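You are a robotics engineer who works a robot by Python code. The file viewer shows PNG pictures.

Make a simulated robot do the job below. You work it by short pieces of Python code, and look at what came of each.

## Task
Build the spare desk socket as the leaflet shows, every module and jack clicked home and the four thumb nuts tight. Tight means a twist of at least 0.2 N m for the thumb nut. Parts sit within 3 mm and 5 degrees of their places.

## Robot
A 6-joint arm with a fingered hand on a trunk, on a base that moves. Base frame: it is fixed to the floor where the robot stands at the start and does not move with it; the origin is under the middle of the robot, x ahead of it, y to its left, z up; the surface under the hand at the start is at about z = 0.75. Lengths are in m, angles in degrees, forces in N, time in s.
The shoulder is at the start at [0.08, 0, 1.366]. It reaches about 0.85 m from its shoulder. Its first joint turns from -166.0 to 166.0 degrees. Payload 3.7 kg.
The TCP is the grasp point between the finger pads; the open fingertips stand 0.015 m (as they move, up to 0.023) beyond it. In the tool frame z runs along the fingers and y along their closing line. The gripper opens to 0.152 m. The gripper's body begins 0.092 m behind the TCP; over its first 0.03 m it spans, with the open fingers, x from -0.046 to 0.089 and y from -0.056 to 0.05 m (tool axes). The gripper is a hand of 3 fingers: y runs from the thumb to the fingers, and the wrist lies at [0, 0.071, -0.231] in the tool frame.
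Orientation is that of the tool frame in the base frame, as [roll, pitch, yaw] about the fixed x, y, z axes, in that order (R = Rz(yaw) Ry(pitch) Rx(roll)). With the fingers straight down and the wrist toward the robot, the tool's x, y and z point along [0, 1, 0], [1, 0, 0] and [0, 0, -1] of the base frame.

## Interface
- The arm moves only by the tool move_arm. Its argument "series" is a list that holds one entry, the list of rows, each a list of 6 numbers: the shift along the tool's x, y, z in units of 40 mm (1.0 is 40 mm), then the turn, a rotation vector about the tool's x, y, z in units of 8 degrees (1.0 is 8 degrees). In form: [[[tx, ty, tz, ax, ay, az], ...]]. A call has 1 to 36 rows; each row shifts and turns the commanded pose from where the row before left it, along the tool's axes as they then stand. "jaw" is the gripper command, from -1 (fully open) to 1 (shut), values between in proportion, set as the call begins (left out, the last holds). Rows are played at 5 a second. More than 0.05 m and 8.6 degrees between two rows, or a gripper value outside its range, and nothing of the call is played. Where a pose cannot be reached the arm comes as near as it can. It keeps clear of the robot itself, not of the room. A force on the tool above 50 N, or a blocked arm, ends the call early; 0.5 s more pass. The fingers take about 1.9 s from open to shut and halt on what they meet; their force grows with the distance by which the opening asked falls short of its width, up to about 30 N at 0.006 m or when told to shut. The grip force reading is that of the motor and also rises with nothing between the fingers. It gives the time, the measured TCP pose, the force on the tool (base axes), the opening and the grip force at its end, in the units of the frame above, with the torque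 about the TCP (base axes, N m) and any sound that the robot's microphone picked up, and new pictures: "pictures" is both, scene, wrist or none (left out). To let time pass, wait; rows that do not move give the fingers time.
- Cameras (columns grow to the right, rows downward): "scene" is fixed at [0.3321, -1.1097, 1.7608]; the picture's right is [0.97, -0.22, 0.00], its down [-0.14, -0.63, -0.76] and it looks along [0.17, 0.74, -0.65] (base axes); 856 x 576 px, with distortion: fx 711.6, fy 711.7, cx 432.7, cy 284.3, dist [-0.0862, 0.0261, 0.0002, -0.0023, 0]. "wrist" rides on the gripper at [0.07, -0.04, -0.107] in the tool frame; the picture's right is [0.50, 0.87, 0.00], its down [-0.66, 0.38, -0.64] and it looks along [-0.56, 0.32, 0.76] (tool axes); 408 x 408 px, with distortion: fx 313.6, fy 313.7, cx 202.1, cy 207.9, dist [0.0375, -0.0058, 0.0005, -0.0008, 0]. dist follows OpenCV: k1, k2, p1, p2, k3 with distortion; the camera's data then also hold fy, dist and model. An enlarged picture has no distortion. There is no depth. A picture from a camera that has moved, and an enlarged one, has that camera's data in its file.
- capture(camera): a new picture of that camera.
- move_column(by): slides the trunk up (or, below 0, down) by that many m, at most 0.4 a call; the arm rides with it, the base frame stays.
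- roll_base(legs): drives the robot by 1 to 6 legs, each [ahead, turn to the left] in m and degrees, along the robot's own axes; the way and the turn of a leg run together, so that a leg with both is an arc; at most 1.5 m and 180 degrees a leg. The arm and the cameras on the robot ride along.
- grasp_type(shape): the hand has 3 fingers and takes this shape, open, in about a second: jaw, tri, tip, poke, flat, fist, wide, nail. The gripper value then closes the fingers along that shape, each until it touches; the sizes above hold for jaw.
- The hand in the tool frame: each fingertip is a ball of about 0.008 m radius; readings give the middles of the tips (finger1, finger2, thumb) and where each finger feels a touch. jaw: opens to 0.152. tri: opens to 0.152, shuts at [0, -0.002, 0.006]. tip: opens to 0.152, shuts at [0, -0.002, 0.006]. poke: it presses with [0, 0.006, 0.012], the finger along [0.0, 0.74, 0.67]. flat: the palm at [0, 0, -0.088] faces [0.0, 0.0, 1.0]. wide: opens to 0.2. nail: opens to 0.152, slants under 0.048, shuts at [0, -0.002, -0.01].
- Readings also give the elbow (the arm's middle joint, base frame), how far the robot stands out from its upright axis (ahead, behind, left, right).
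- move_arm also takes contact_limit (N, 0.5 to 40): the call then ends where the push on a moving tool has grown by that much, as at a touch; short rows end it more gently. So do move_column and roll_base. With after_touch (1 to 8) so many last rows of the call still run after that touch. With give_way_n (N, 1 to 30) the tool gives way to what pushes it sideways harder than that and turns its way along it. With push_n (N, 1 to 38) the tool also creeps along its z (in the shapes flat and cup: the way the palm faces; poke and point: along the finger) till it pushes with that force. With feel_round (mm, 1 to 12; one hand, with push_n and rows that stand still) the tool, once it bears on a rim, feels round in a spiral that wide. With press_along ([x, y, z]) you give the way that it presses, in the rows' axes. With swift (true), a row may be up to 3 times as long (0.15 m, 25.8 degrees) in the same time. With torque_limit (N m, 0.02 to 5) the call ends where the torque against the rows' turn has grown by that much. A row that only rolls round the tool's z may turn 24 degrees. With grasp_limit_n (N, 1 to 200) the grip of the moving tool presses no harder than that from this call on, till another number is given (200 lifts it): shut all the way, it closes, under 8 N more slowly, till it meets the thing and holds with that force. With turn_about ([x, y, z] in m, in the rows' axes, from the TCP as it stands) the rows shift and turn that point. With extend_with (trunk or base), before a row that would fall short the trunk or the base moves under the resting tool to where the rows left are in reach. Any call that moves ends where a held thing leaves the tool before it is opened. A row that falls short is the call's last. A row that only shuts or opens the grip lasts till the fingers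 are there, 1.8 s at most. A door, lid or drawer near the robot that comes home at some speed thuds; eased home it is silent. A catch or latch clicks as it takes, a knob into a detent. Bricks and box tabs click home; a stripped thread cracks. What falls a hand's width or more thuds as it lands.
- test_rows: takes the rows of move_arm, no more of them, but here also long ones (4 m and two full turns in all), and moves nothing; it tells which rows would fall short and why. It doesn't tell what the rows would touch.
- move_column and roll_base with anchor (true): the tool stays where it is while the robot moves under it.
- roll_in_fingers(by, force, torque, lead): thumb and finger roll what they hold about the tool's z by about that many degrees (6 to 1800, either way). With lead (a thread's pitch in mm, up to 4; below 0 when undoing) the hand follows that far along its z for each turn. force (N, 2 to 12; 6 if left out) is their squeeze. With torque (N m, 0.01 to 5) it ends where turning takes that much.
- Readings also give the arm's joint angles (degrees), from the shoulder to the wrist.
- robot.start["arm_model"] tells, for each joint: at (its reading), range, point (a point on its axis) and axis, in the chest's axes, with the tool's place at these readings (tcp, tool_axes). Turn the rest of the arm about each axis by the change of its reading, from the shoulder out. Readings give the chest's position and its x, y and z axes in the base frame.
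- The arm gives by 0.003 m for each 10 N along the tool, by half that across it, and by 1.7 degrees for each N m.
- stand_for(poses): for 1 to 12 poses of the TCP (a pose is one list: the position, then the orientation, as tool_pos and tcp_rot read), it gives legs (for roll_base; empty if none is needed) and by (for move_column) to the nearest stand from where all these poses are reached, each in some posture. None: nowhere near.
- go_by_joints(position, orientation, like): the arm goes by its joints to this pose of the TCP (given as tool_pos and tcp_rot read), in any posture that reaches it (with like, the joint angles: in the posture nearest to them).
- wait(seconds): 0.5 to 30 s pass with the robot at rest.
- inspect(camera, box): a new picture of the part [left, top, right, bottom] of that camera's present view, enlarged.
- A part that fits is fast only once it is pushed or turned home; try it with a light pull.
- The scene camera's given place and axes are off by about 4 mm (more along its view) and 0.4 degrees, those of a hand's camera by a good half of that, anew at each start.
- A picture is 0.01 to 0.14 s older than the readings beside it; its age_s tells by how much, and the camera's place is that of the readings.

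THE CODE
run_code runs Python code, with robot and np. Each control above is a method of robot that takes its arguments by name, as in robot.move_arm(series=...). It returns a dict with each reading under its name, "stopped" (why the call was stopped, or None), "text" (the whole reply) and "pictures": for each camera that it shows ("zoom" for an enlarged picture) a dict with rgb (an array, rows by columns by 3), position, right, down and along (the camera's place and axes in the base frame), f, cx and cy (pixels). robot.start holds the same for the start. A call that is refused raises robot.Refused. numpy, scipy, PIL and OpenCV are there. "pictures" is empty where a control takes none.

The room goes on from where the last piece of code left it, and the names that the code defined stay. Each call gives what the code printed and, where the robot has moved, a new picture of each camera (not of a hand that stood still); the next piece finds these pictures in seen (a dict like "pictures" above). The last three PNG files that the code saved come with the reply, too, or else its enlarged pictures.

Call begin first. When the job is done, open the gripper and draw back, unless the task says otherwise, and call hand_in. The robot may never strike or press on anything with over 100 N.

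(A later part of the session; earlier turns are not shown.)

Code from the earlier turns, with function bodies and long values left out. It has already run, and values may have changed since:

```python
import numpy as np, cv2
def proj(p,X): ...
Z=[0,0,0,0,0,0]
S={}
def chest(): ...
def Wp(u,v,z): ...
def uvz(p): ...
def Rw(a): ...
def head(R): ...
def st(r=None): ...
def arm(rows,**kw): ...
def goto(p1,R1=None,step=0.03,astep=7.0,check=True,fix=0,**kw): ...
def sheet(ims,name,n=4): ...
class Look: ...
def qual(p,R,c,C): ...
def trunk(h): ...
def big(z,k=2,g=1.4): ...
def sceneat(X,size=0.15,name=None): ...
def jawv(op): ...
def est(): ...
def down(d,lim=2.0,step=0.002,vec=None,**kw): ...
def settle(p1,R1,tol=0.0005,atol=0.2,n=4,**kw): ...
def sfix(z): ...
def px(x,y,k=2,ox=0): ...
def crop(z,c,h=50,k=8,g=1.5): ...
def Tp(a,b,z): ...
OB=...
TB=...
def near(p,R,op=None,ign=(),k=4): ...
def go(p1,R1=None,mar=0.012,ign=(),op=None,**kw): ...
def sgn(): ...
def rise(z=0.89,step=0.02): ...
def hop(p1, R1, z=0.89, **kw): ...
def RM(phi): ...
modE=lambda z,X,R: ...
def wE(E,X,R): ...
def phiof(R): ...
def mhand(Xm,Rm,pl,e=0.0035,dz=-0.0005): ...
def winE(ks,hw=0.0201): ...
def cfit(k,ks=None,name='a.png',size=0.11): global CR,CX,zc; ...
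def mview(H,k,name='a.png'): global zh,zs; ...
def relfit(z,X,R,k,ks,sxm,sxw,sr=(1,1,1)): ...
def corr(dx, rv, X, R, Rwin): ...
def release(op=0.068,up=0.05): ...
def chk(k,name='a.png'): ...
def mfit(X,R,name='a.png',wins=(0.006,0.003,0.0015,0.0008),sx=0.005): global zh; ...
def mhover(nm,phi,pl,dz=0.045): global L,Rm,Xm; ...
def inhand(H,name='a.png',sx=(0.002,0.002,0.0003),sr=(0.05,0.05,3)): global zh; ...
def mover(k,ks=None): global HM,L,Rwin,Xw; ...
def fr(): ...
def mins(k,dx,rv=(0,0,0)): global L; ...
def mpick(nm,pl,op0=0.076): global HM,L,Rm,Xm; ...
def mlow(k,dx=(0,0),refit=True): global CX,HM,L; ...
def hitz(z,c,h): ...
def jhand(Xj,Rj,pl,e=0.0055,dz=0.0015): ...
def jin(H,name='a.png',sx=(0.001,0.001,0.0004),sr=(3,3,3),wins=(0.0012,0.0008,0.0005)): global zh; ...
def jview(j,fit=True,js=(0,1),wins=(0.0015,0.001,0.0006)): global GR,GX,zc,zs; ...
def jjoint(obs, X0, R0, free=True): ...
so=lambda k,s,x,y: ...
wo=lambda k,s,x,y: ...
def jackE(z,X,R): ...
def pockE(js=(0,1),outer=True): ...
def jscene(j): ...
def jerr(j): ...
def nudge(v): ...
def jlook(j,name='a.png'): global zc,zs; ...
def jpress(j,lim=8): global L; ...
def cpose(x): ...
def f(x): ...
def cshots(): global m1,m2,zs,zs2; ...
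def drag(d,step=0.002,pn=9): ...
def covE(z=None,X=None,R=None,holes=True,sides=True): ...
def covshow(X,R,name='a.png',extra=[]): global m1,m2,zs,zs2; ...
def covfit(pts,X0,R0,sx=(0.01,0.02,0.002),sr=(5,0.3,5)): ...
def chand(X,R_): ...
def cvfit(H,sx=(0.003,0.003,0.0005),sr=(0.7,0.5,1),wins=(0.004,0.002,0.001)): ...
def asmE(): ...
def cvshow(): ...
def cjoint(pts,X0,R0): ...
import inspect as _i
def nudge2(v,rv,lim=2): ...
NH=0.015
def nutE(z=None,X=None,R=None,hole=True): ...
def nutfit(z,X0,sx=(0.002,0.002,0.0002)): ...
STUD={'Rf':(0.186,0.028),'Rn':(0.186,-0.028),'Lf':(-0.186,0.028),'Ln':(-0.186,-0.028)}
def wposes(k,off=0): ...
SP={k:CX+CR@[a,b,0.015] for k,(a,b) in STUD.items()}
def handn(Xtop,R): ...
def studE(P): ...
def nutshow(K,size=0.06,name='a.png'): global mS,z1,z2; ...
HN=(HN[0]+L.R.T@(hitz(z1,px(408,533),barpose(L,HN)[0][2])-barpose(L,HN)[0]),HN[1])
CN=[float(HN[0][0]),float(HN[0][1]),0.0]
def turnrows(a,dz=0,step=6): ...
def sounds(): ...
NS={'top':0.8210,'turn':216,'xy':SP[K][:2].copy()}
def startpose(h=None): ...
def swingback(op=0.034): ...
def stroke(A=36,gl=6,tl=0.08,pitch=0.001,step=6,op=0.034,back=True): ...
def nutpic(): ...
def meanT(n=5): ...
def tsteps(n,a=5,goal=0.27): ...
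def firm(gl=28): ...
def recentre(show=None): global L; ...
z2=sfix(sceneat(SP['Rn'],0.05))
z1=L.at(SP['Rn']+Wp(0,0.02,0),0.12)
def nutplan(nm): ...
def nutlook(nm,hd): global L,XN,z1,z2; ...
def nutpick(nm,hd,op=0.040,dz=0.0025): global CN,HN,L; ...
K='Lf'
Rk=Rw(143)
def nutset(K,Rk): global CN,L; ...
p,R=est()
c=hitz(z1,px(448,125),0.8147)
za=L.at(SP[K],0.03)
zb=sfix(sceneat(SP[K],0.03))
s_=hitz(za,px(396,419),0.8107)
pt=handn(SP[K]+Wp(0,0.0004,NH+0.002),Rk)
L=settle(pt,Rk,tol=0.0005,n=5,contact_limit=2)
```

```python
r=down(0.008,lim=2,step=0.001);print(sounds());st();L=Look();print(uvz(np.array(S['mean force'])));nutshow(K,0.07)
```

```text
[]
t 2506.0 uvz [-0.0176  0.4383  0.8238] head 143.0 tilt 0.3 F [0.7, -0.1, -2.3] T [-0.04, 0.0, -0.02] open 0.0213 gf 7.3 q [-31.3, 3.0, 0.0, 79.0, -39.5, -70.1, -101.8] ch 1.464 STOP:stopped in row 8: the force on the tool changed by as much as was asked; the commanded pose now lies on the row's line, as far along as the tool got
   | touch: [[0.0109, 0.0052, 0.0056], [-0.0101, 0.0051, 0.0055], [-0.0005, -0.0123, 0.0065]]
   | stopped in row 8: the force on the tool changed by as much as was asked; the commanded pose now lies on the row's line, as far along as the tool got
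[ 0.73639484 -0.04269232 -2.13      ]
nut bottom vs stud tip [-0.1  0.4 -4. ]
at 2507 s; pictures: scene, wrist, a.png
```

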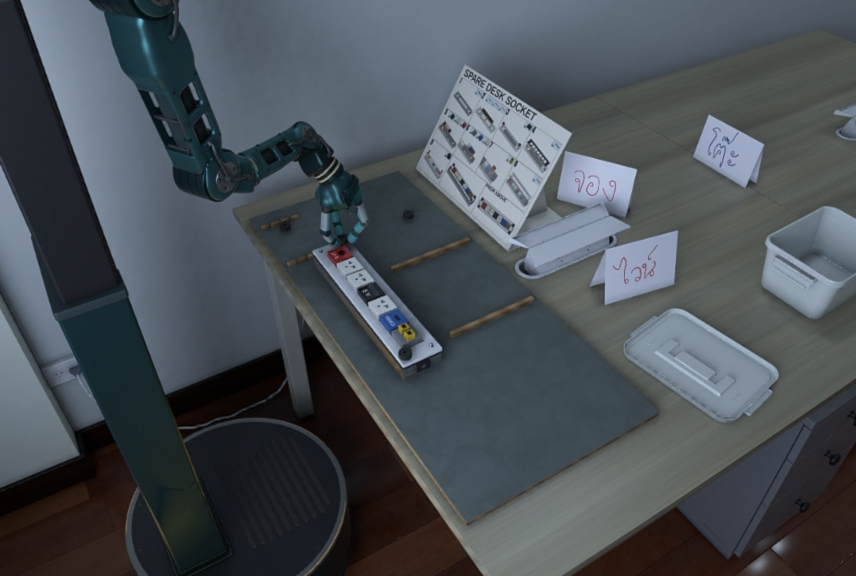

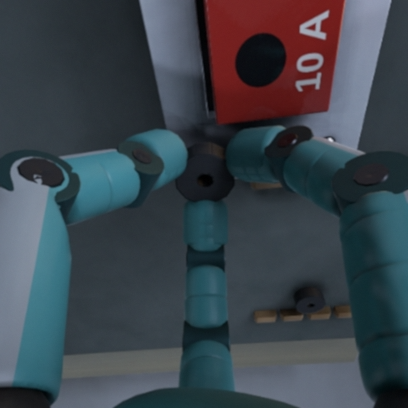

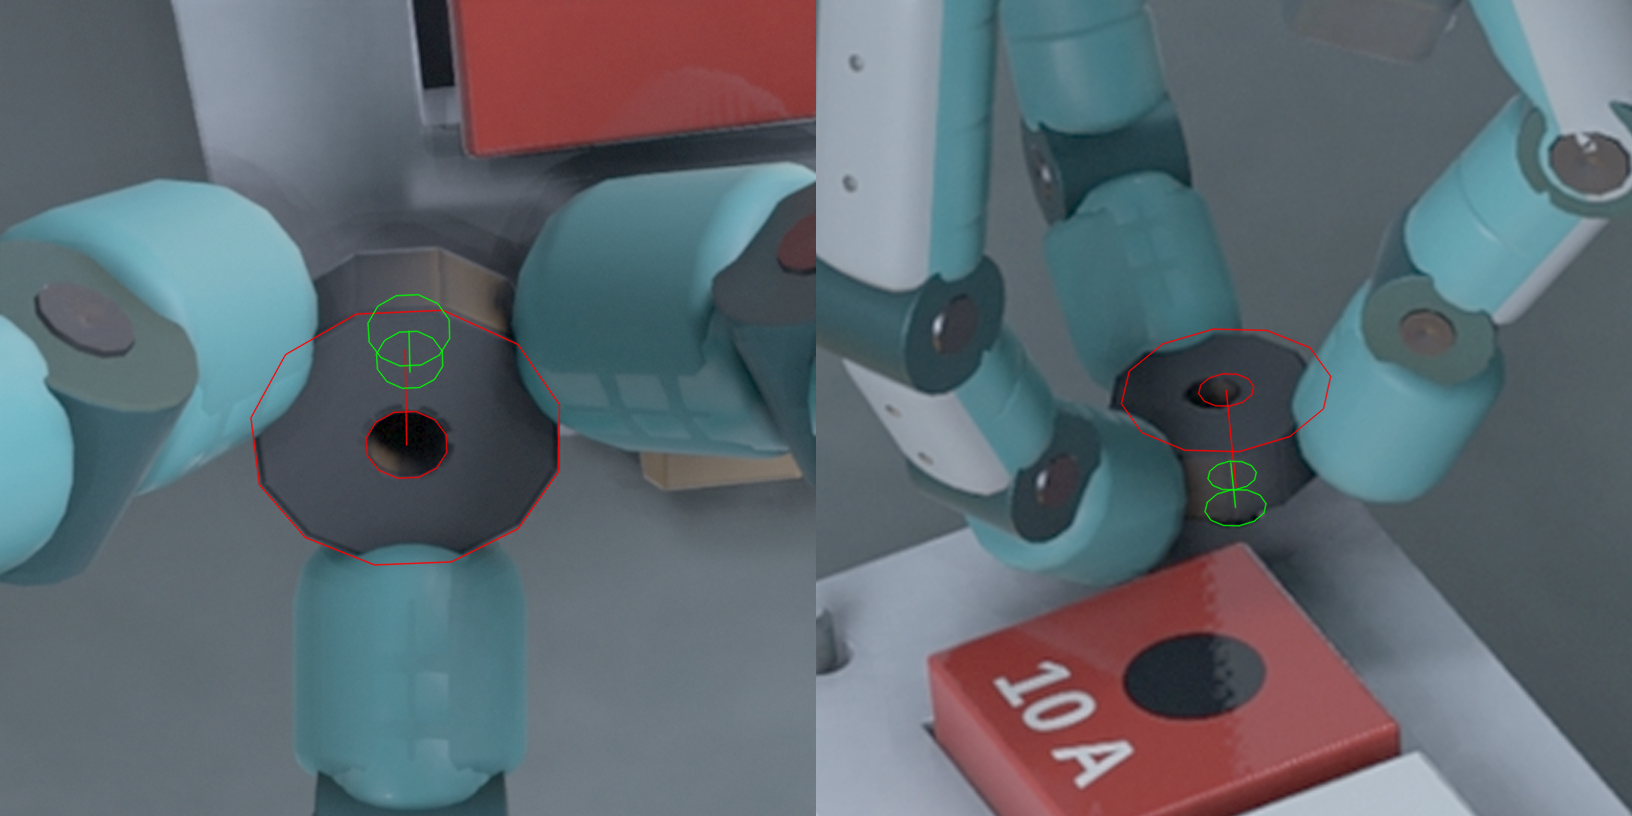

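```python
def begin_nut(K,h):
    global NS,CN
    CN=[float(HN[0][0]),float(HN[0][1]),0.0]
    r=arm(turnrows(36,0.0002),turn_about=CN,torque_limit=0.1);st()
    NS={'top':0.8216,'turn':36,'xy':SP[K][:2].copy(),'h':h};CN=[0.0003,-0.0007,0.0]
    swingback();recentre('b.png')
def rundown(n,A=37,gl=7):
    for i in range(n):
        r=stroke(A,gl=gl,tl=0.07)
        if r:return r
        if i%4==3:recentre()
begin_nut(K,143)
print(rundown(16));L=Look();nutshow(K,0.07)
```

```text
t 2508.2 uvz [-0.0179  0.4384  0.8235] head 107.0 tilt 0.2 F [-0.2, -1.0, -1.7] T [0.0, -0.03, 0.03] open 0.0224 gf 6.7 q [-31.9, 11.0, 0.0, 68.4, -38.6, -91.3, -71.7] ch 1.464 
   | touch: [[0.0122, 0.0047, 0.0055], [-0.0108, 0.0048, 0.0058], [0.0005, -0.0124, 0.0063]]
  nut moved [0.8 0.3 0.1] hand off [0.2 0.5 2.5]
  73 [18.4, 18.1, 17.9] 7.1 [ 0.3 -0.   0. ] a 37.1 F [3.3 0.1 0.4] Tz 0.07 z 0.8242   
 110 [16.9, 19.8, 19.5] 4.9 [0.3 0.4 0. ] a 37.2 F [ 2.3 -0.4  0.3] Tz 0.05 z 0.8214   
 147 [20.3, 18.1, 19.2] 5.2 [0.7 0.1 0.1] a 37.2 F [1.  0.7 0.1] Tz 0.01 z 0.8233   
 184 [20.1, 17.5, 18.9] 5.0 [ 0.8  0.1 -0. ] a 36.9 F [ 2.1 -1.8  0.2] Tz 0.04 z 0.8238   
  nut moved [0.1 0.1 0.1] hand off [-0.3 -0.6  1.7]
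 222 [19.1, 18.7, 18.8] 6.0 [0.4 0.1 0.1] a 37.2 F [-0.5  0.1 -0.7] Tz 0.02 z 0.8225   
 258 [19.7, 17.8, 16.5] 7.1 [-0.   0.4  0.2] a 36.5 F [ 2.2 -0.7  0. ] Tz 0.01 z 0.8222   
 295 [19.9, 18.7, 18.6] 5.3 [0.  0.4 0.2] a 37.3 F [-0.7 -0.5  0.5] Tz 0.01 z 0.8223   
 332 [19.6, 18.8, 19.0] 5.0 [0.5 0.1 0.1] a 37.1 F [ 2.1 -2.3  0.5] Tz 0.04 z 0.8234   
  nut moved [0.4 0.  0.1] hand off [0.1 0.3 0.9]
 370 [19.4, 18.2, 17.9] 5.0 [0.1 0.  0.2] a 37.0 F [-1.1 -0.1 -0.2] Tz 0.0 z 0.8216   
 407 [19.3, 19.4, 17.4] 4.6 [-0.5 -0.2 -0. ] a 37.5 F [-3.5 -0.6  0.5] Tz -0.03 z 0.8226   
 444 [19.3, 18.5, 18.3] 6.8 [-0.5 -0.2  0. ] a 37.2 F [ 2.8 -1.5  0.4] Tz 0.02 z 0.8218   
 481 [19.3, 18.3, 18.3] 7.0 [0.2 0.1 0.1] a 37.1 F [ 2.1 -1.   0.6] Tz 0.01 z 0.8213   
  nut moved [-0.8  0.3  0.1] hand off [ 0.4 -0.1  2.7]
 519 [19.5, 18.7, 19.0] 4.6 [0.5 0.1 0.2] a 37.2 F [ 1.3  0.1 -0.6] Tz 0.0 z 0.8232   
 555 [20.7, 19.5, 18.6] 7.3 [-0.2 -0.7  0.1] a 36.9 F [ 0.3 -3.  -0.6] Tz 0.01 z 0.8216   
 592 [19.0, 18.2, 16.7] 7.0 [-0.5 -0.1  0.1] a 36.8 F [ 1.8 -2.5  0.1] Tz 0.05 z 0.8224   
 629 [19.1, 19.1, 18.7] 5.0 [ 0.1 -0.2  0.1] a 36.9 F [ 3.1  0.5 -0.3] Tz 0.04 z 0.8223   
  nut moved [ 0.4 -0.6  0.1] hand off [-0.5  0.1  2.3]
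None
nut bottom vs stud tip [-0.5  0.8 -5. ]
at 2616 s; pictures: scene, wrist, b.png, a.png
```

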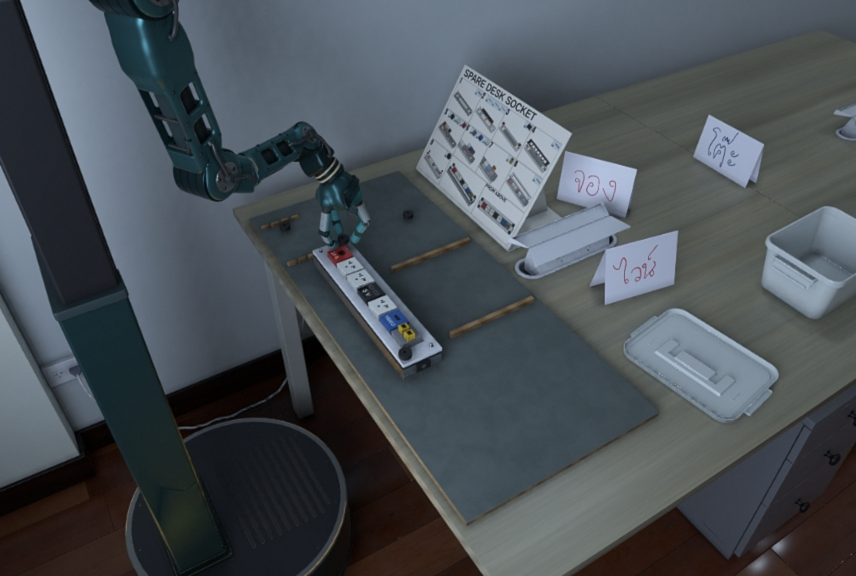

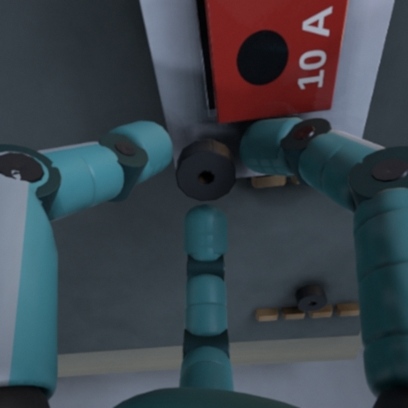

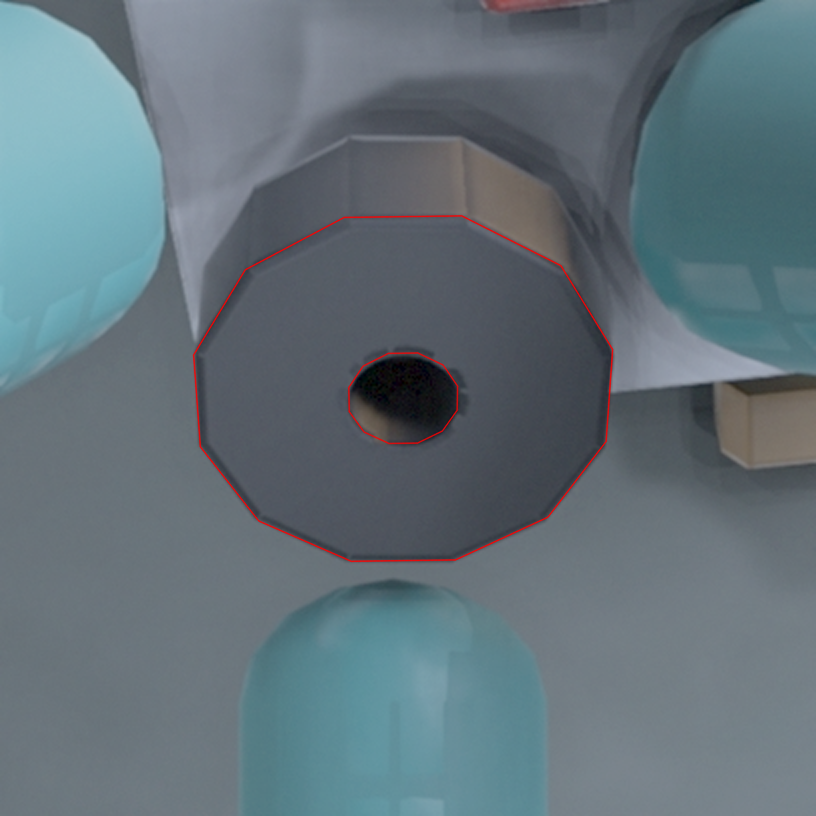

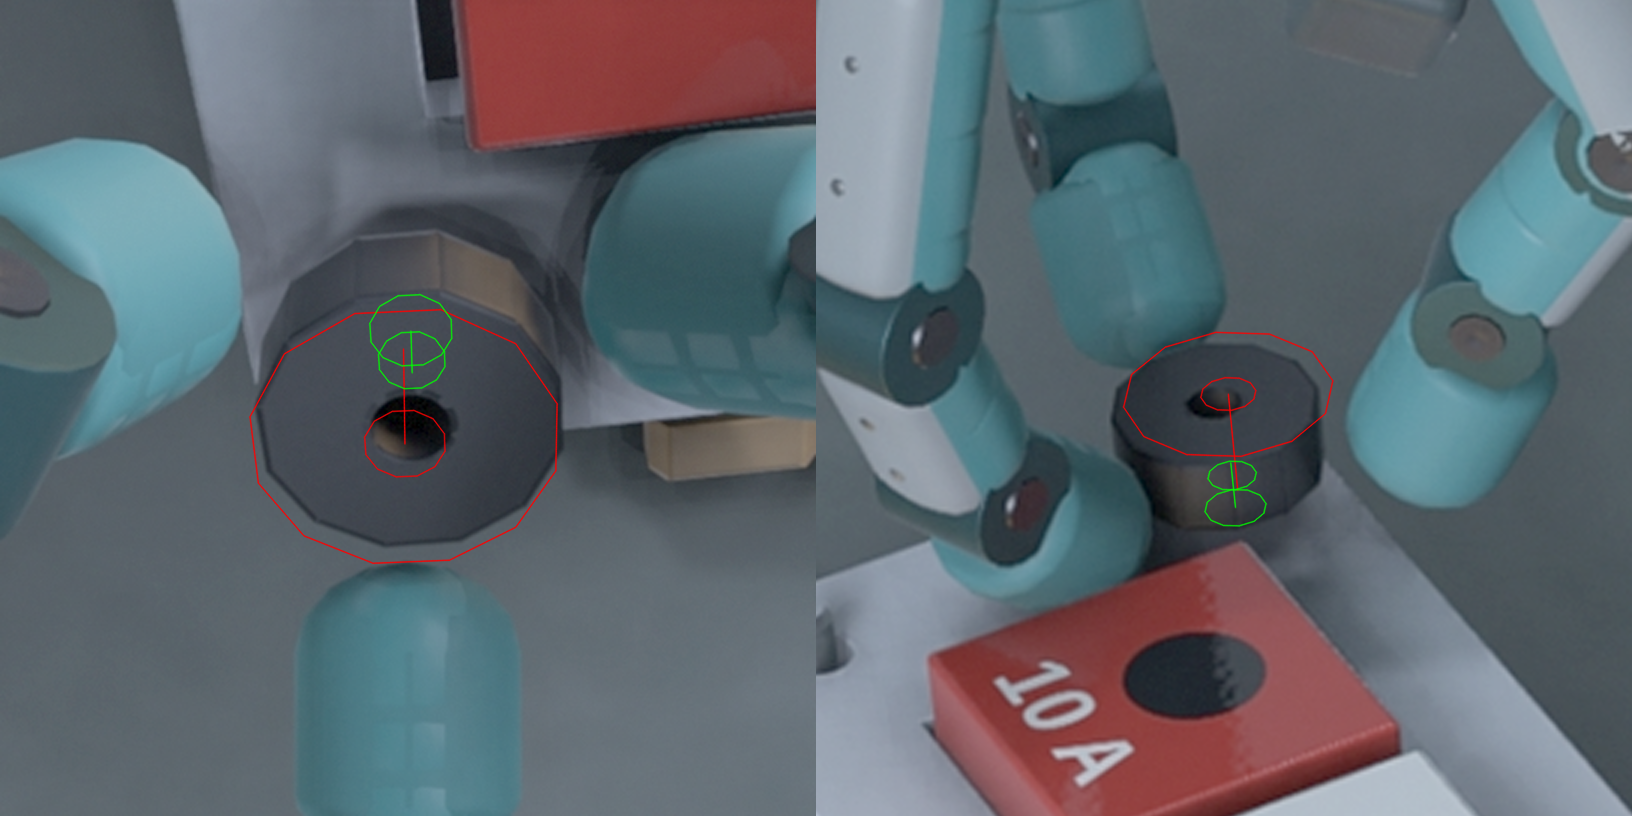

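```python
src=_i.getsource(stroke).replace('0.8183','0.8178');exec(src)
print(rundown(18));L=Look()
```

```text
666 [19.8, 18.5, 18.9] 4.9 [0.3 0.1 0.1] a 37.1 F [ 2.  -1.3 -0.2] Tz 0.03 z 0.8219   
 703 [19.6, 18.8, 18.0] 6.7 [ 0.  -0.   0.1] a 37.1 F [ 0.6 -1.  -0.3] Tz 0.02 z 0.8209   
 741 [18.2, 18.2, 18.9] 6.6 [0.  0.  0.2] a 37.3 F [ 1.8 -2.   1.5] Tz 0.02 z 0.8209   
 778 [19.4, 18.2, 17.6] 4.8 [0.  0.4 0.2] a 37.3 F [0.6 1.2 0.1] Tz 0.04 z 0.8205   
  nut moved [-1.   0.   0.1] hand off [-0.3 -0.1  0.8]
 815 [18.3, 18.0, 18.9] 5.0 [0.4 0.4 0.2] a 37.3 F [ 1.3 -1.2 -0.3] Tz 0.03 z 0.8201   
 852 [20.1, 17.6, 19.4] 5.2 [ 0.4  0.6 -0. ] a 37.0 F [ 1.9 -0.7 -0.6] Tz 0.0 z 0.8219   
 889 [18.3, 18.6, 19.1] 4.7 [0.6 0.5 0. ] a 36.9 F [-0.   0.2  0.1] Tz 0.01 z 0.8204   
 926 [17.4, 18.5, 19.1] 5.2 [ 0.5 -0.1  0. ] a 37.0 F [-0.8  1.   0.4] Tz 0.01 z 0.8201   
  nut moved [0.2 0.7 0.1] hand off [-0.5  0.4  2.6]
 963 [18.5, 18.2, 19.0] 4.8 [ 0.3  0.2 -0.1] a 37.0 F [-0.6  1.1  0.7] Tz 0.08 z 0.8213   
1001 [18.7, 18.7, 19.6] 5.2 [0.  0.  0.3] a 37.3 F [-1.2 -1.8 -1.1] Tz 0.02 z 0.8204   
1037 [19.6, 17.6, 18.9] 4.7 [ 0.2 -0.6  0.3] a 37.0 F [ 0.1 -2.1 -0.3] Tz -0.01 z 0.8213   
1075 [19.8, 18.7, 17.8] 6.7 [-0.3 -0.3  0.1] a 37.2 F [ 1.2 -0.7  0.3] Tz 0.04 z 0.8198   
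  nut moved [-0.4 -0.2  0. ] hand off [1.  0.9 0.8]
1112 [19.8, 18.5, 17.8] 6.4 [-0.  -0.1  0.4] a 37.3 F [ 1.1 -0.1 -0.7] Tz 0.04 z 0.8192   
1149 [18.4, 18.2, 19.3] 4.9 [0.5 0.1 0.1] a 36.9 F [1.2 0.7 0.6] Tz 0.02 z 0.8200   
1186 [20.0, 15.7, 20.4] 5.3 [0.6 0.1 0.2] a 36.9 F [ 3.1 -0.  -0.7] Tz 0.05 z 0.8195   
1223 [19.9, 18.5, 19.3] 5.3 [ 0.3  0.1 -0. ] a 37.1 F [ 2.8 -1.5  0.2] Tz 0.01 z 0.8211   
  nut moved [ 0.7 -0.2  0.1] hand off [-1.3  0.6  1.4]
1260 [19.7, 18.6, 19.2] 4.4 [ 0.4 -0.   0. ] a 37.1 F [ 3.5 -0.3  0. ] Tz 0.06 z 0.8188   
1297 [19.9, 18.1, 19.2] 4.9 [ 0.2  0.1 -0.1] a 37.1 F [1.7 0.1 0. ] Tz 0.03 z 0.8185   
None
at 2730 s; pictures: scene, wrist, 3706_zoom.png, 3723_zoom.png, 3740_zoom.png
```

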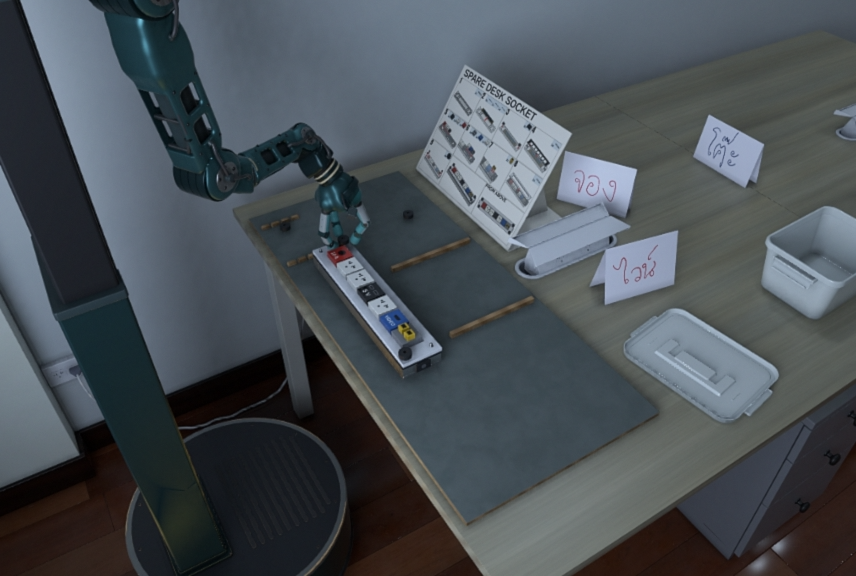

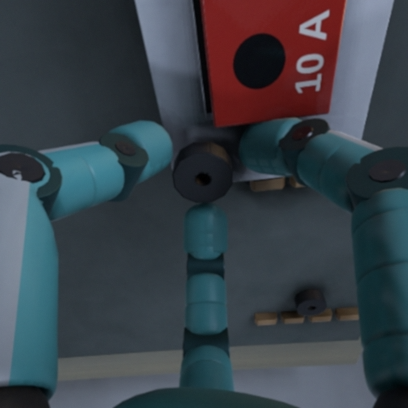

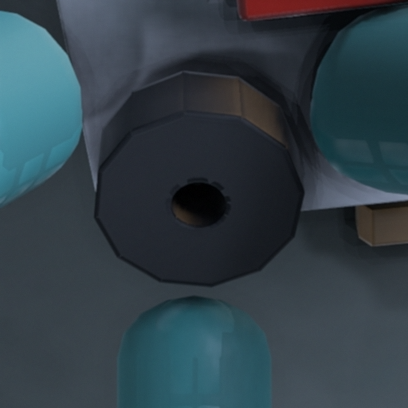

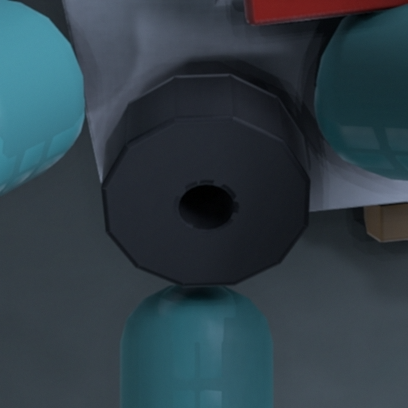

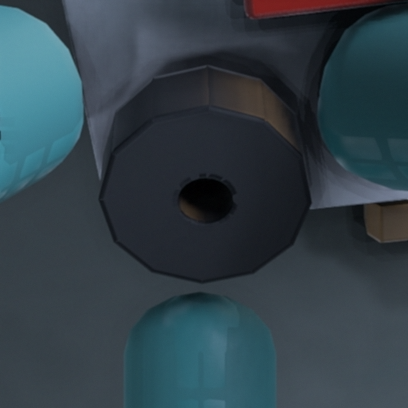

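```python
if not any(fr()[1]): print(rundown(12,gl=9))
L=Look();nutshow(K,0.07)
```

```text
1334 [17.4, 18.6, 19.5] 6.7 [0.7 0.7 0.2] a 37.0 F [-0.7 -0.6 -1.3] Tz 0.02 z 0.8197   
1371 [18.4, 18.5, 18.4] 5.9 [ 0.6 -0.3 -0. ] a 37.0 F [ 1.2  0.3 -1.9] Tz 0.03 z 0.8207   
1408 [20.0, 18.7, 18.2] 7.2 [-0.3 -0.5 -0. ] a 37.0 F [ 0.3 -0.7 -0.2] Tz 0.05 z 0.8190   
1445 [18.9, 17.9, 18.1] 6.6 [0.1 0.2 0.3] a 37.0 F [-0.9 -1.1 -2. ] Tz 0.02 z 0.8208   
  nut moved [0.5 0.  0.1] hand off [-0.4  0.6  1.9]
1482 [20.6, 17.4, 19.2] 8.8 [0.4 0.7 0. ] a 37.1 F [2.1 0.  0.5] Tz 0.05 z 0.8201   
1519 [17.9, 17.7, 19.2] 9.0 [0.4 0.5 0.1] a 36.9 F [ 1.1 -2.  -0.5] Tz 0.05 z 0.8196   
1556 [20.3, 18.6, 17.3] 6.6 [-0.  -0.3  0.4] a 37.0 F [ 1.9 -3.4 -0.2] Tz 0.08 z 0.8198   
1572 [16.7, 20.3, 17.0] 9.4 [-1.5 -0.4  0.1] a 15.9 F [-1.4  0.  -0.2] Tz 0.05 z 0.8201 stopped in row 4: the torque grew by the amount asked; the c  
stopped in row 4: the torque grew by the amount asked; the commanded pose is now the measured one
nut bottom vs stud tip [ 0.8  1.2 -7.5]
at 2782 s; pictures: scene, wrist, a.png
```

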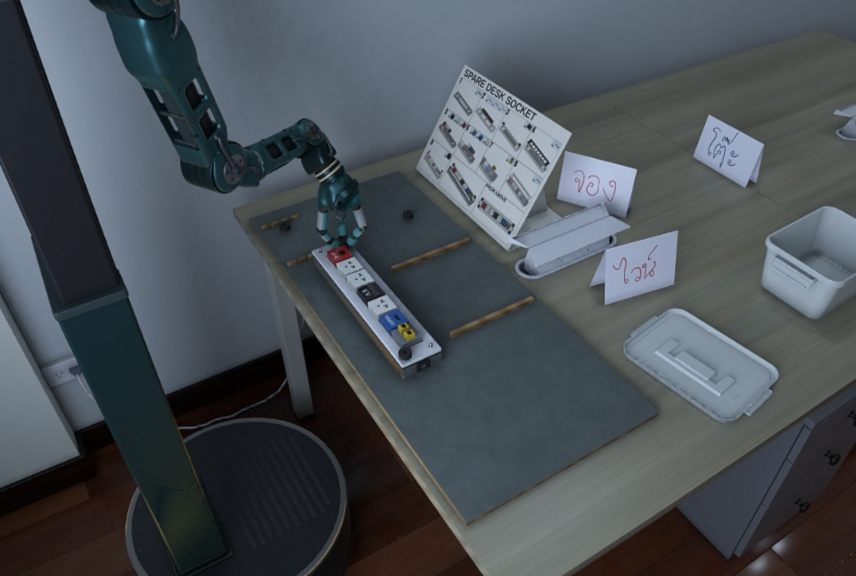

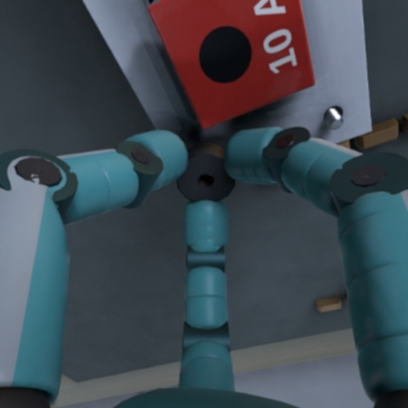

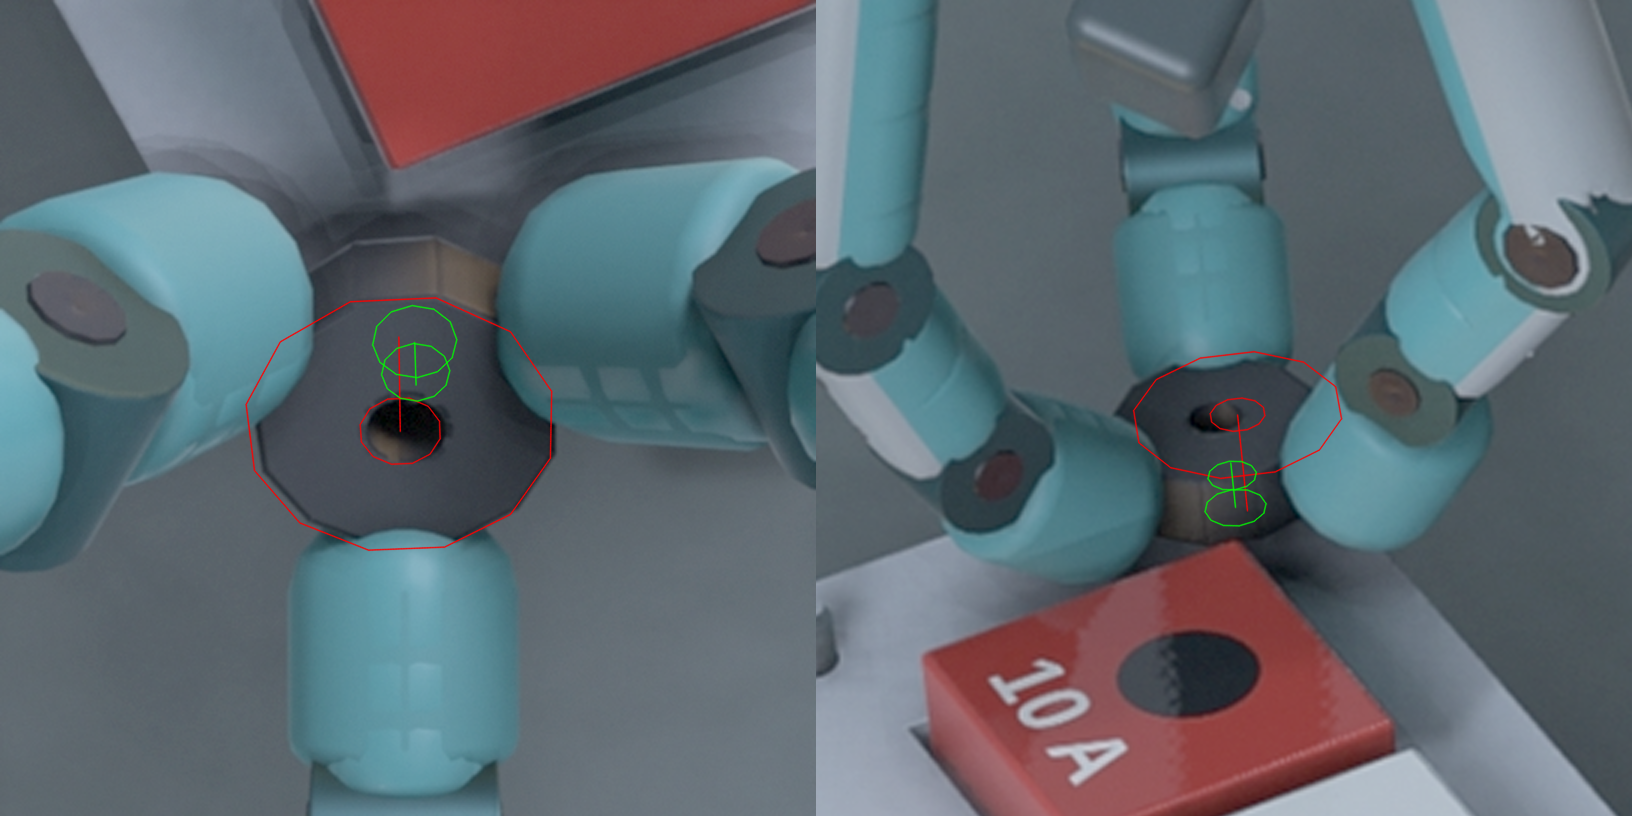

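```python
def tighten(maxs=6,goal=0.275,nst=7):
    log=[]
    for s in range(maxs):
        swingback();recentre();firm(30);ims=[nutpic()];hit=0;Ts=[]
        for i in range(nst):
            r=arm(turnrows(5,0,2.5),turn_about=CN,torque_limit=0.33);s_=sounds();T,F=meanT(3 if (Ts and Ts[-1]<0.2) else 4);Ts.append(T[2])
            if s_:print(s_);return
            if T[2]>goal:hit+=1
            if hit>=3 or T[2]>0.36:break
        print(' stroke',s,np.round(Ts,3),'F',F,'head %.1f'%head(est()[1]),fr()[0],r['stopped'])
        ims.append(nutpic());sheet(ims,'a.png',2)
        if hit>=2 or T[2]>0.36:return Ts
print(tighten())
```

```text
nut moved [-0.1  0.2  0. ] hand off [-1.1  0.9  1.4]
grip ([17.5, 17.8, 16.9], [True, True, True], 30.0) (array([-0.015, -0.015, -0.08 ]), array([ 0.08, -2.7 , -0.02]))
 stroke 0 [0.1   0.107 0.097 0.107 0.11  0.117 0.127] F [ 0.44 -0.47 -0.75] head 108.4 [17.5, 17.3, 16.9] None
  nut moved [-0.5  1.6  0.1] hand off [ 1.1 -1.5  2.4]
grip ([18.3, 16.3, 17.2], [True, True, True], 29.5) (array([-0.005,  0.01 , -0.065]), array([0.05, 2.75, 0.11]))
 stroke 1 [0.155 0.137 0.153 0.16  0.207 0.202 0.208] F [ 2.6   1.95 -0.16] head 108.8 [18.3, 16.3, 17.2] None
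  nut moved [ 0.  -1.2  0.1] hand off [0.7 0.3 0.5]
grip ([17.0, 18.3, 16.2], [True, True, True], 29.8) (array([ 0.045,  0.015, -0.055]), array([2.71, 0.26, 0.03]))
 stroke 2 [0.202 0.22  0.255 0.26  0.265 0.268 0.278] F [ 2.9  -1.85  0.31] head 108.4 [17.0, 18.3, 16.2] None
  nut moved [-0.6  0.4  0.1] hand off [1.2 0.3 0.8]
grip ([17.0, 16.0, 17.3], [True, True, True], 29.5) (array([ 0.   ,  0.01 , -0.025]), array([-1.5 , -2.11, -0.04]))
 stroke 3 [0.178 0.233 0.21  0.29  0.325 0.335] F [ 2.56  0.73 -3.01] head 113.6 [19.4, 15.6, 16.3] None
[np.float64(0.178), np.float64(0.233), np.float64(0.21), np.float64(0.29), np.float64(0.325), np.float64(0.335)]
at 2897 s; pictures: scene, wrist, a.png
```

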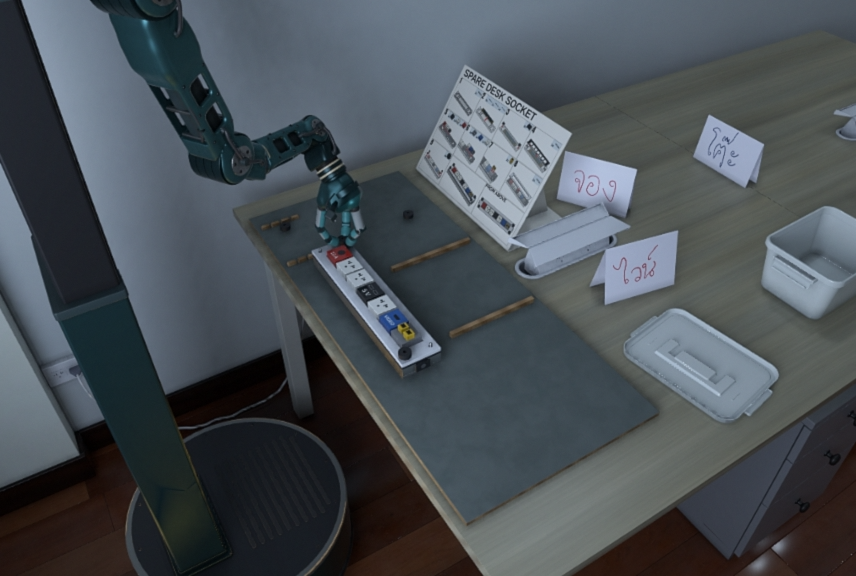

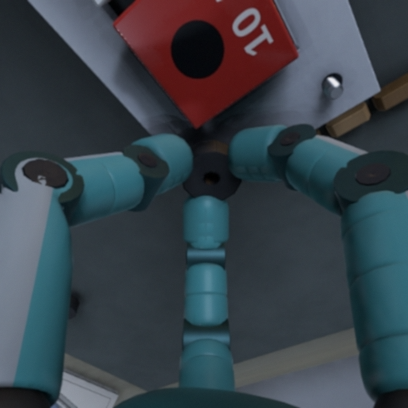

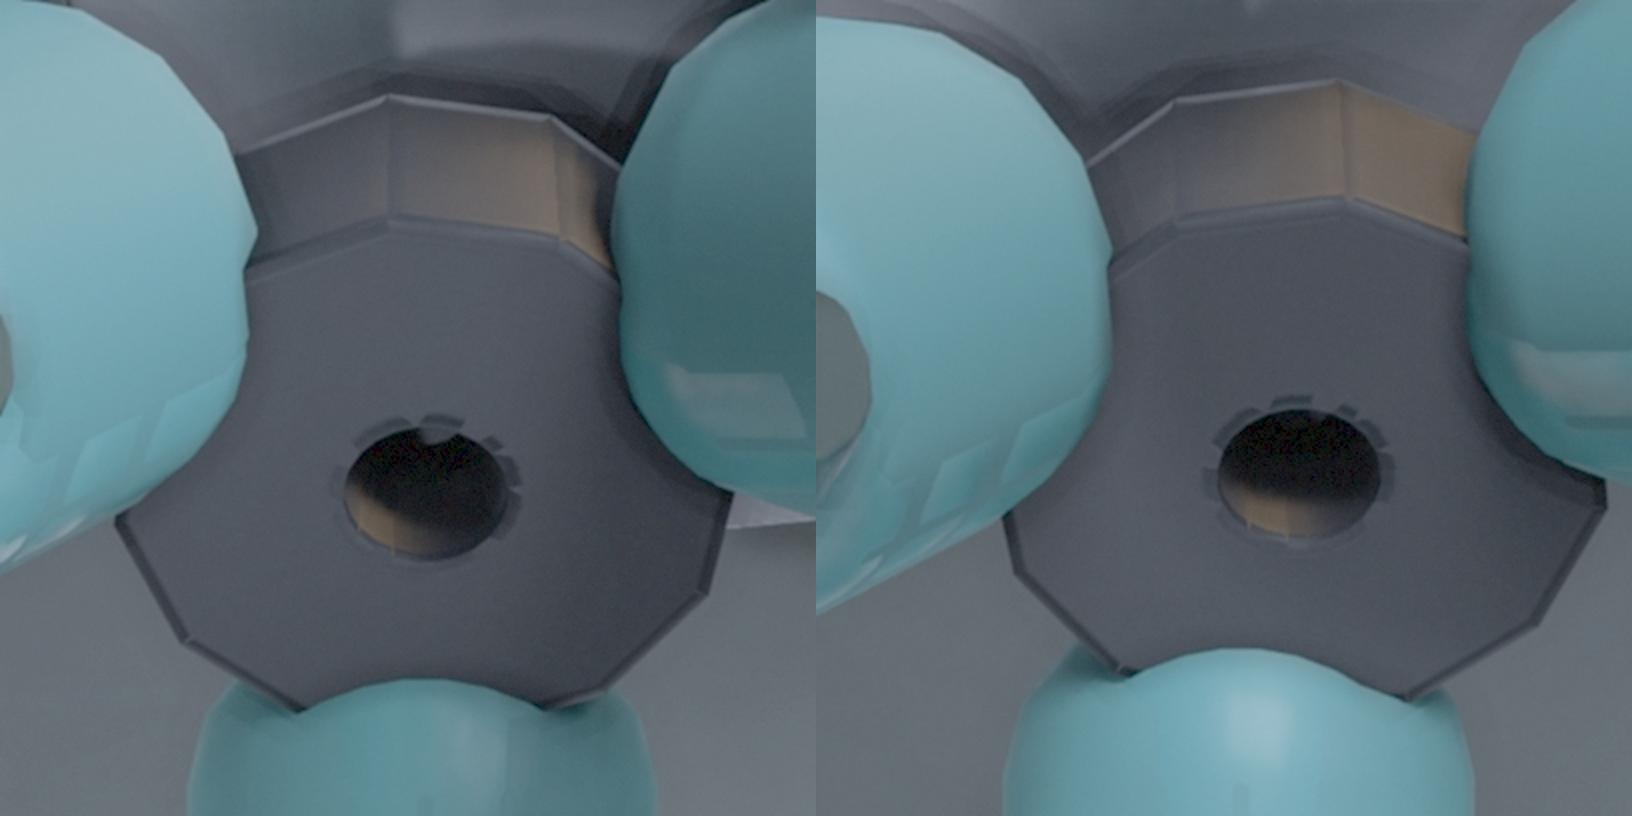

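```python
def leave(K):
    arm([Z]*4,jaw=jawv(0.036));print(fr(),sounds())
    p,R=est();r=goto(p+[0,0,0.03],R,step=0.006,check=False,contact_limit=3);assert not r['stopped']
    go(p+[0,0,0.07],R);TB['n'+K]=(*STUD[K],0,0.013,0.013,0.818)
leave(K)
nutlook('nut1',207);st()
L.ortho(-0.25,-0.15,0.31,0.42,0.770,0.00015,'b.png')
```

```text
([26.1, 25.7, 25.8], [False, False, False], 0.1) []
nut1 [-0.191   0.3667  0.7755]
t 2908.5 uvz [-0.1896  0.3645  0.8297] head -152.9 tilt 0.4 F [0.27, -0.11, 0.15] T [0.02, -0.02, 0.02] open 0.0447 gf 0.0 q [-54.6, 4.3, 0.0, 78.8, -23.0, -49.2, -142.7] ch 1.465
at 2909 s; pictures: scene, wrist, a.png, b.png
```

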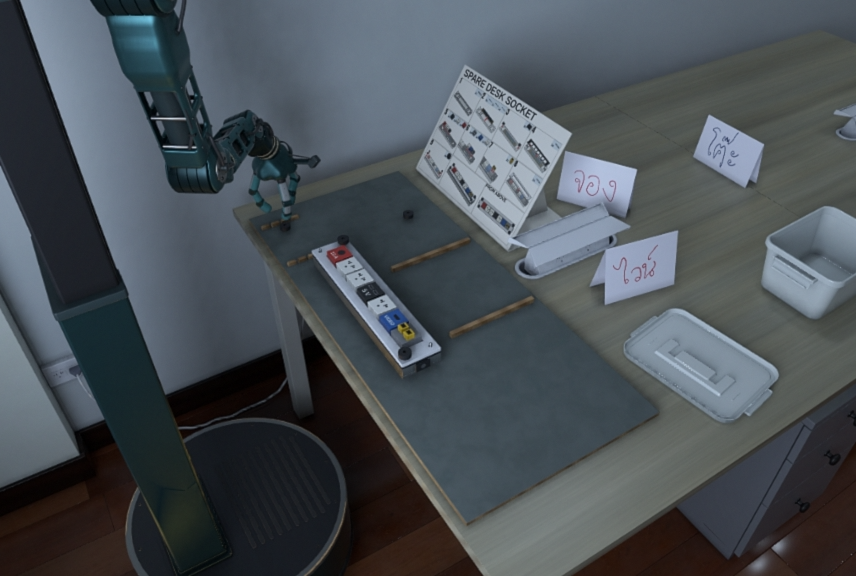

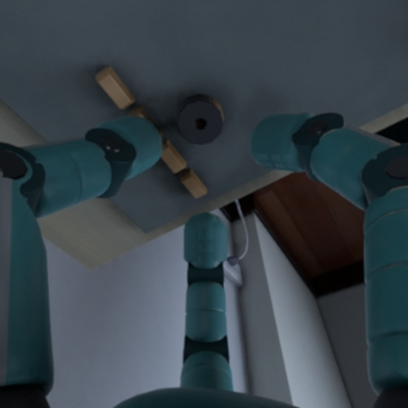

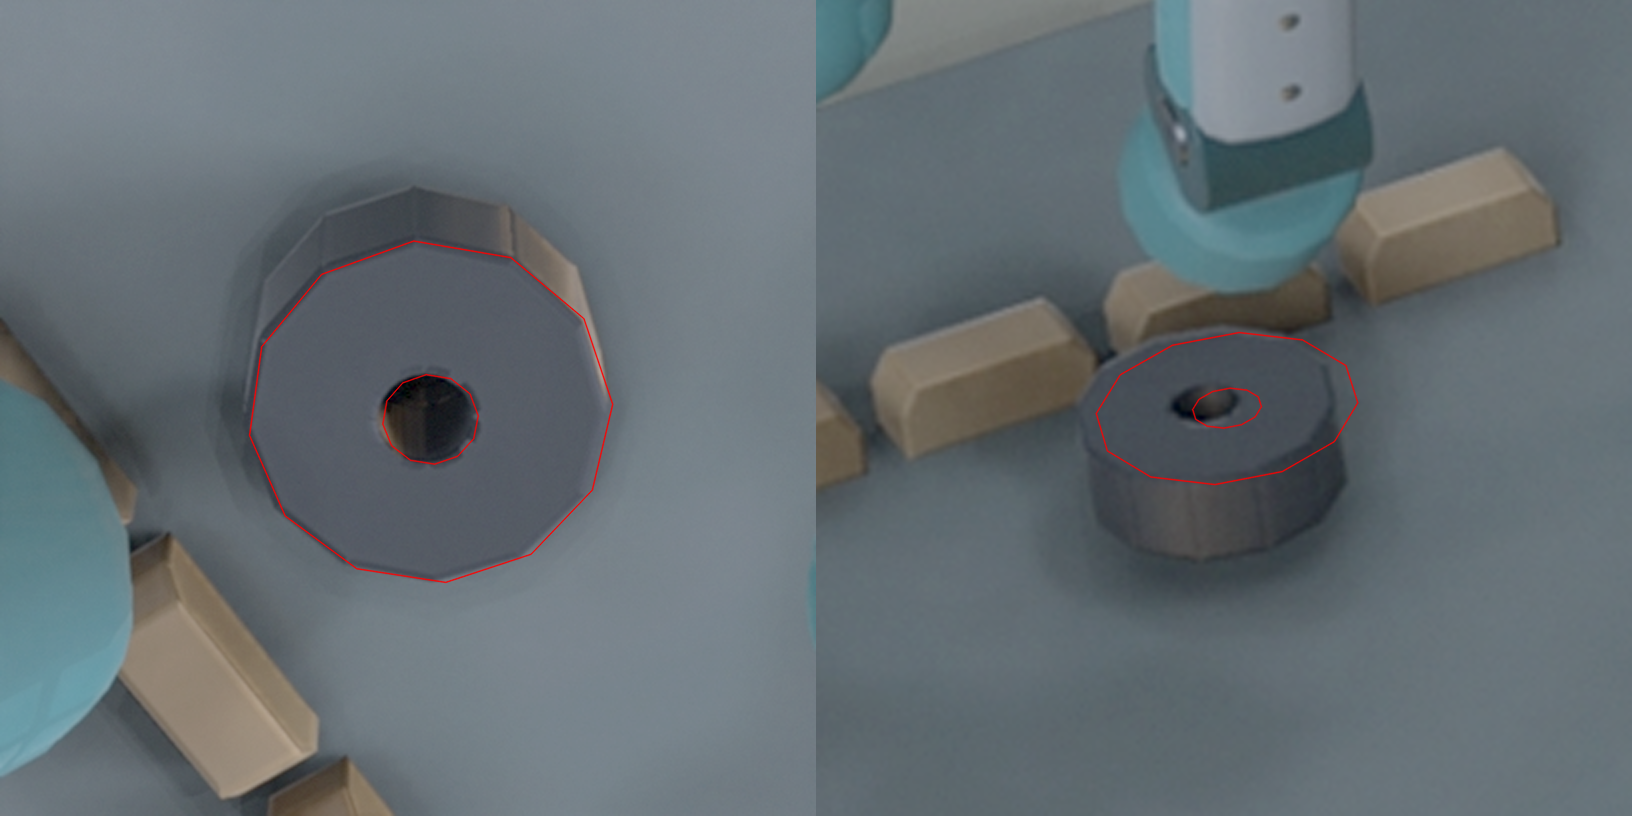

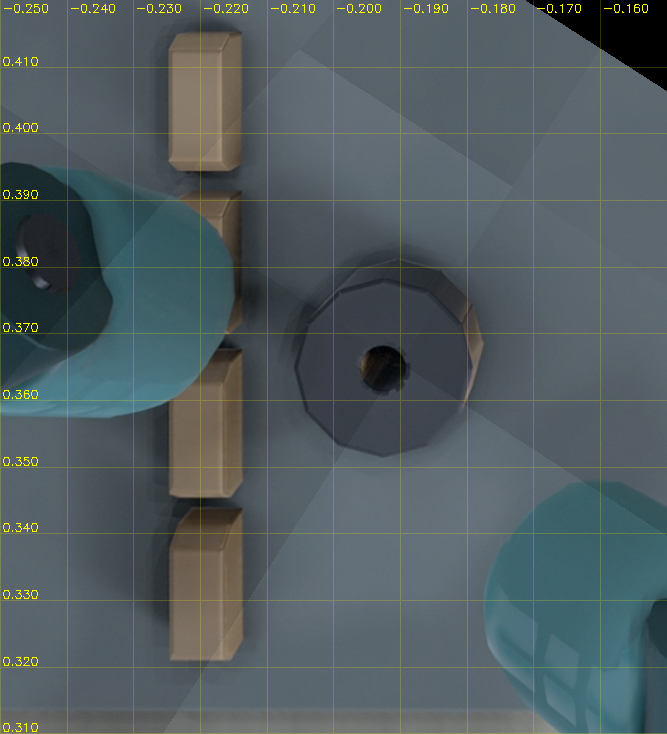

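```python
OB['rack1']=(-0.2205,0.368,0,0.0042,0.047,0.770)
print(qual(XN,Rw(210),*chest())[0],near(XN+[0,0,0.003],Rw(210),0.036,('nut1','table'),2))
trunk(1.445)
nutpick('nut1',210,op=0.036,dz=0.003)
K='Ln'
for h in(156,165,174,183,192):print(h,qual(SP[K]+[0,0,0.012],Rw(h),*chest())[0].round(),near(Tp(*STUD[K],0.8205),Rw(h),0.034,('stud','cover','carrier','t_'),2))
Rk=Rw(177);pt=handn(SP[K]+Wp(-0.0018,0.0007,NH+0.030),Rk)
rise(0.88);hop(pt,Rk,z=0.88);trunk(1.468);go(pt,Rk);L=settle(pt,Rk);st()
SP[K]=SP[K]+Wp(-0.0018,0.0007,0)
def studzoom(K):
    global za,zb,mB
    za=L.at(SP[K],0.03);zb=sfix(sceneat(SP[K],0.03));i2,mB=crop(zb,proj(zb,SP[K]),51,8,1.2)
    sheet([big(za,2,1.2),i2],'b.png',2)
nutshow(K,0.08);studzoom(K)
```

```text
33.78768802589815 [('mat', 2.7), ('rack1', 3.3)]
[('mat', 2.7), ('rack1', 3.1)]
settle 2 err uvz mm [-1.1  0.7  0.5] rot [ 0.02  0.2  -0.23]
settle 2 err uvz mm [-0.5 -0.2  0.4] rot [-0.02  0.21 -0.2 ]
([18.8, 18.4, 18.7], [True, True, True], 7.7)
in hand [-0.0012 -0.0008  0.0026]
([18.8, 18.4, 18.7], [True, True, True], 6.7)
156 46.0 [('m0', 1.3), ('nLf', 7.1)]
165 49.0 [('m0', 5.0), ('nLf', 5.7)]
174 40.0 [('nLf', 4.9), ('m0', 8.8)]
183 28.0 [('nLf', 4.8), ('m0', 8.7)]
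192 13.0 [('m0', 5.1), ('nLf', 5.4)]
settle 3 err uvz mm [-0.3 -0.9 -0.5] rot [-0.38  0.1  -0.42]
t 2933.9 uvz [-0.0169  0.3827  0.8586] head 177.5 tilt 0.4 F [-0.04, -0.06, -0.02] T [0.01, 0.01, 0.01] open 0.0256 gf 6.7 q [-32.0, -12.0, 0.0, 101.7, -26.0, -57.6, -137.5] ch 1.467 
   | touch: [[0.0112, 0.0068, 0.0052], [-0.0111, 0.0052, 0.0048], [-0.0012, -0.0132, 0.0044]]
nut bottom vs stud tip [ 0.3  1.  30.5]
at 2934 s; pictures: scene, wrist, a.png, b.png
```

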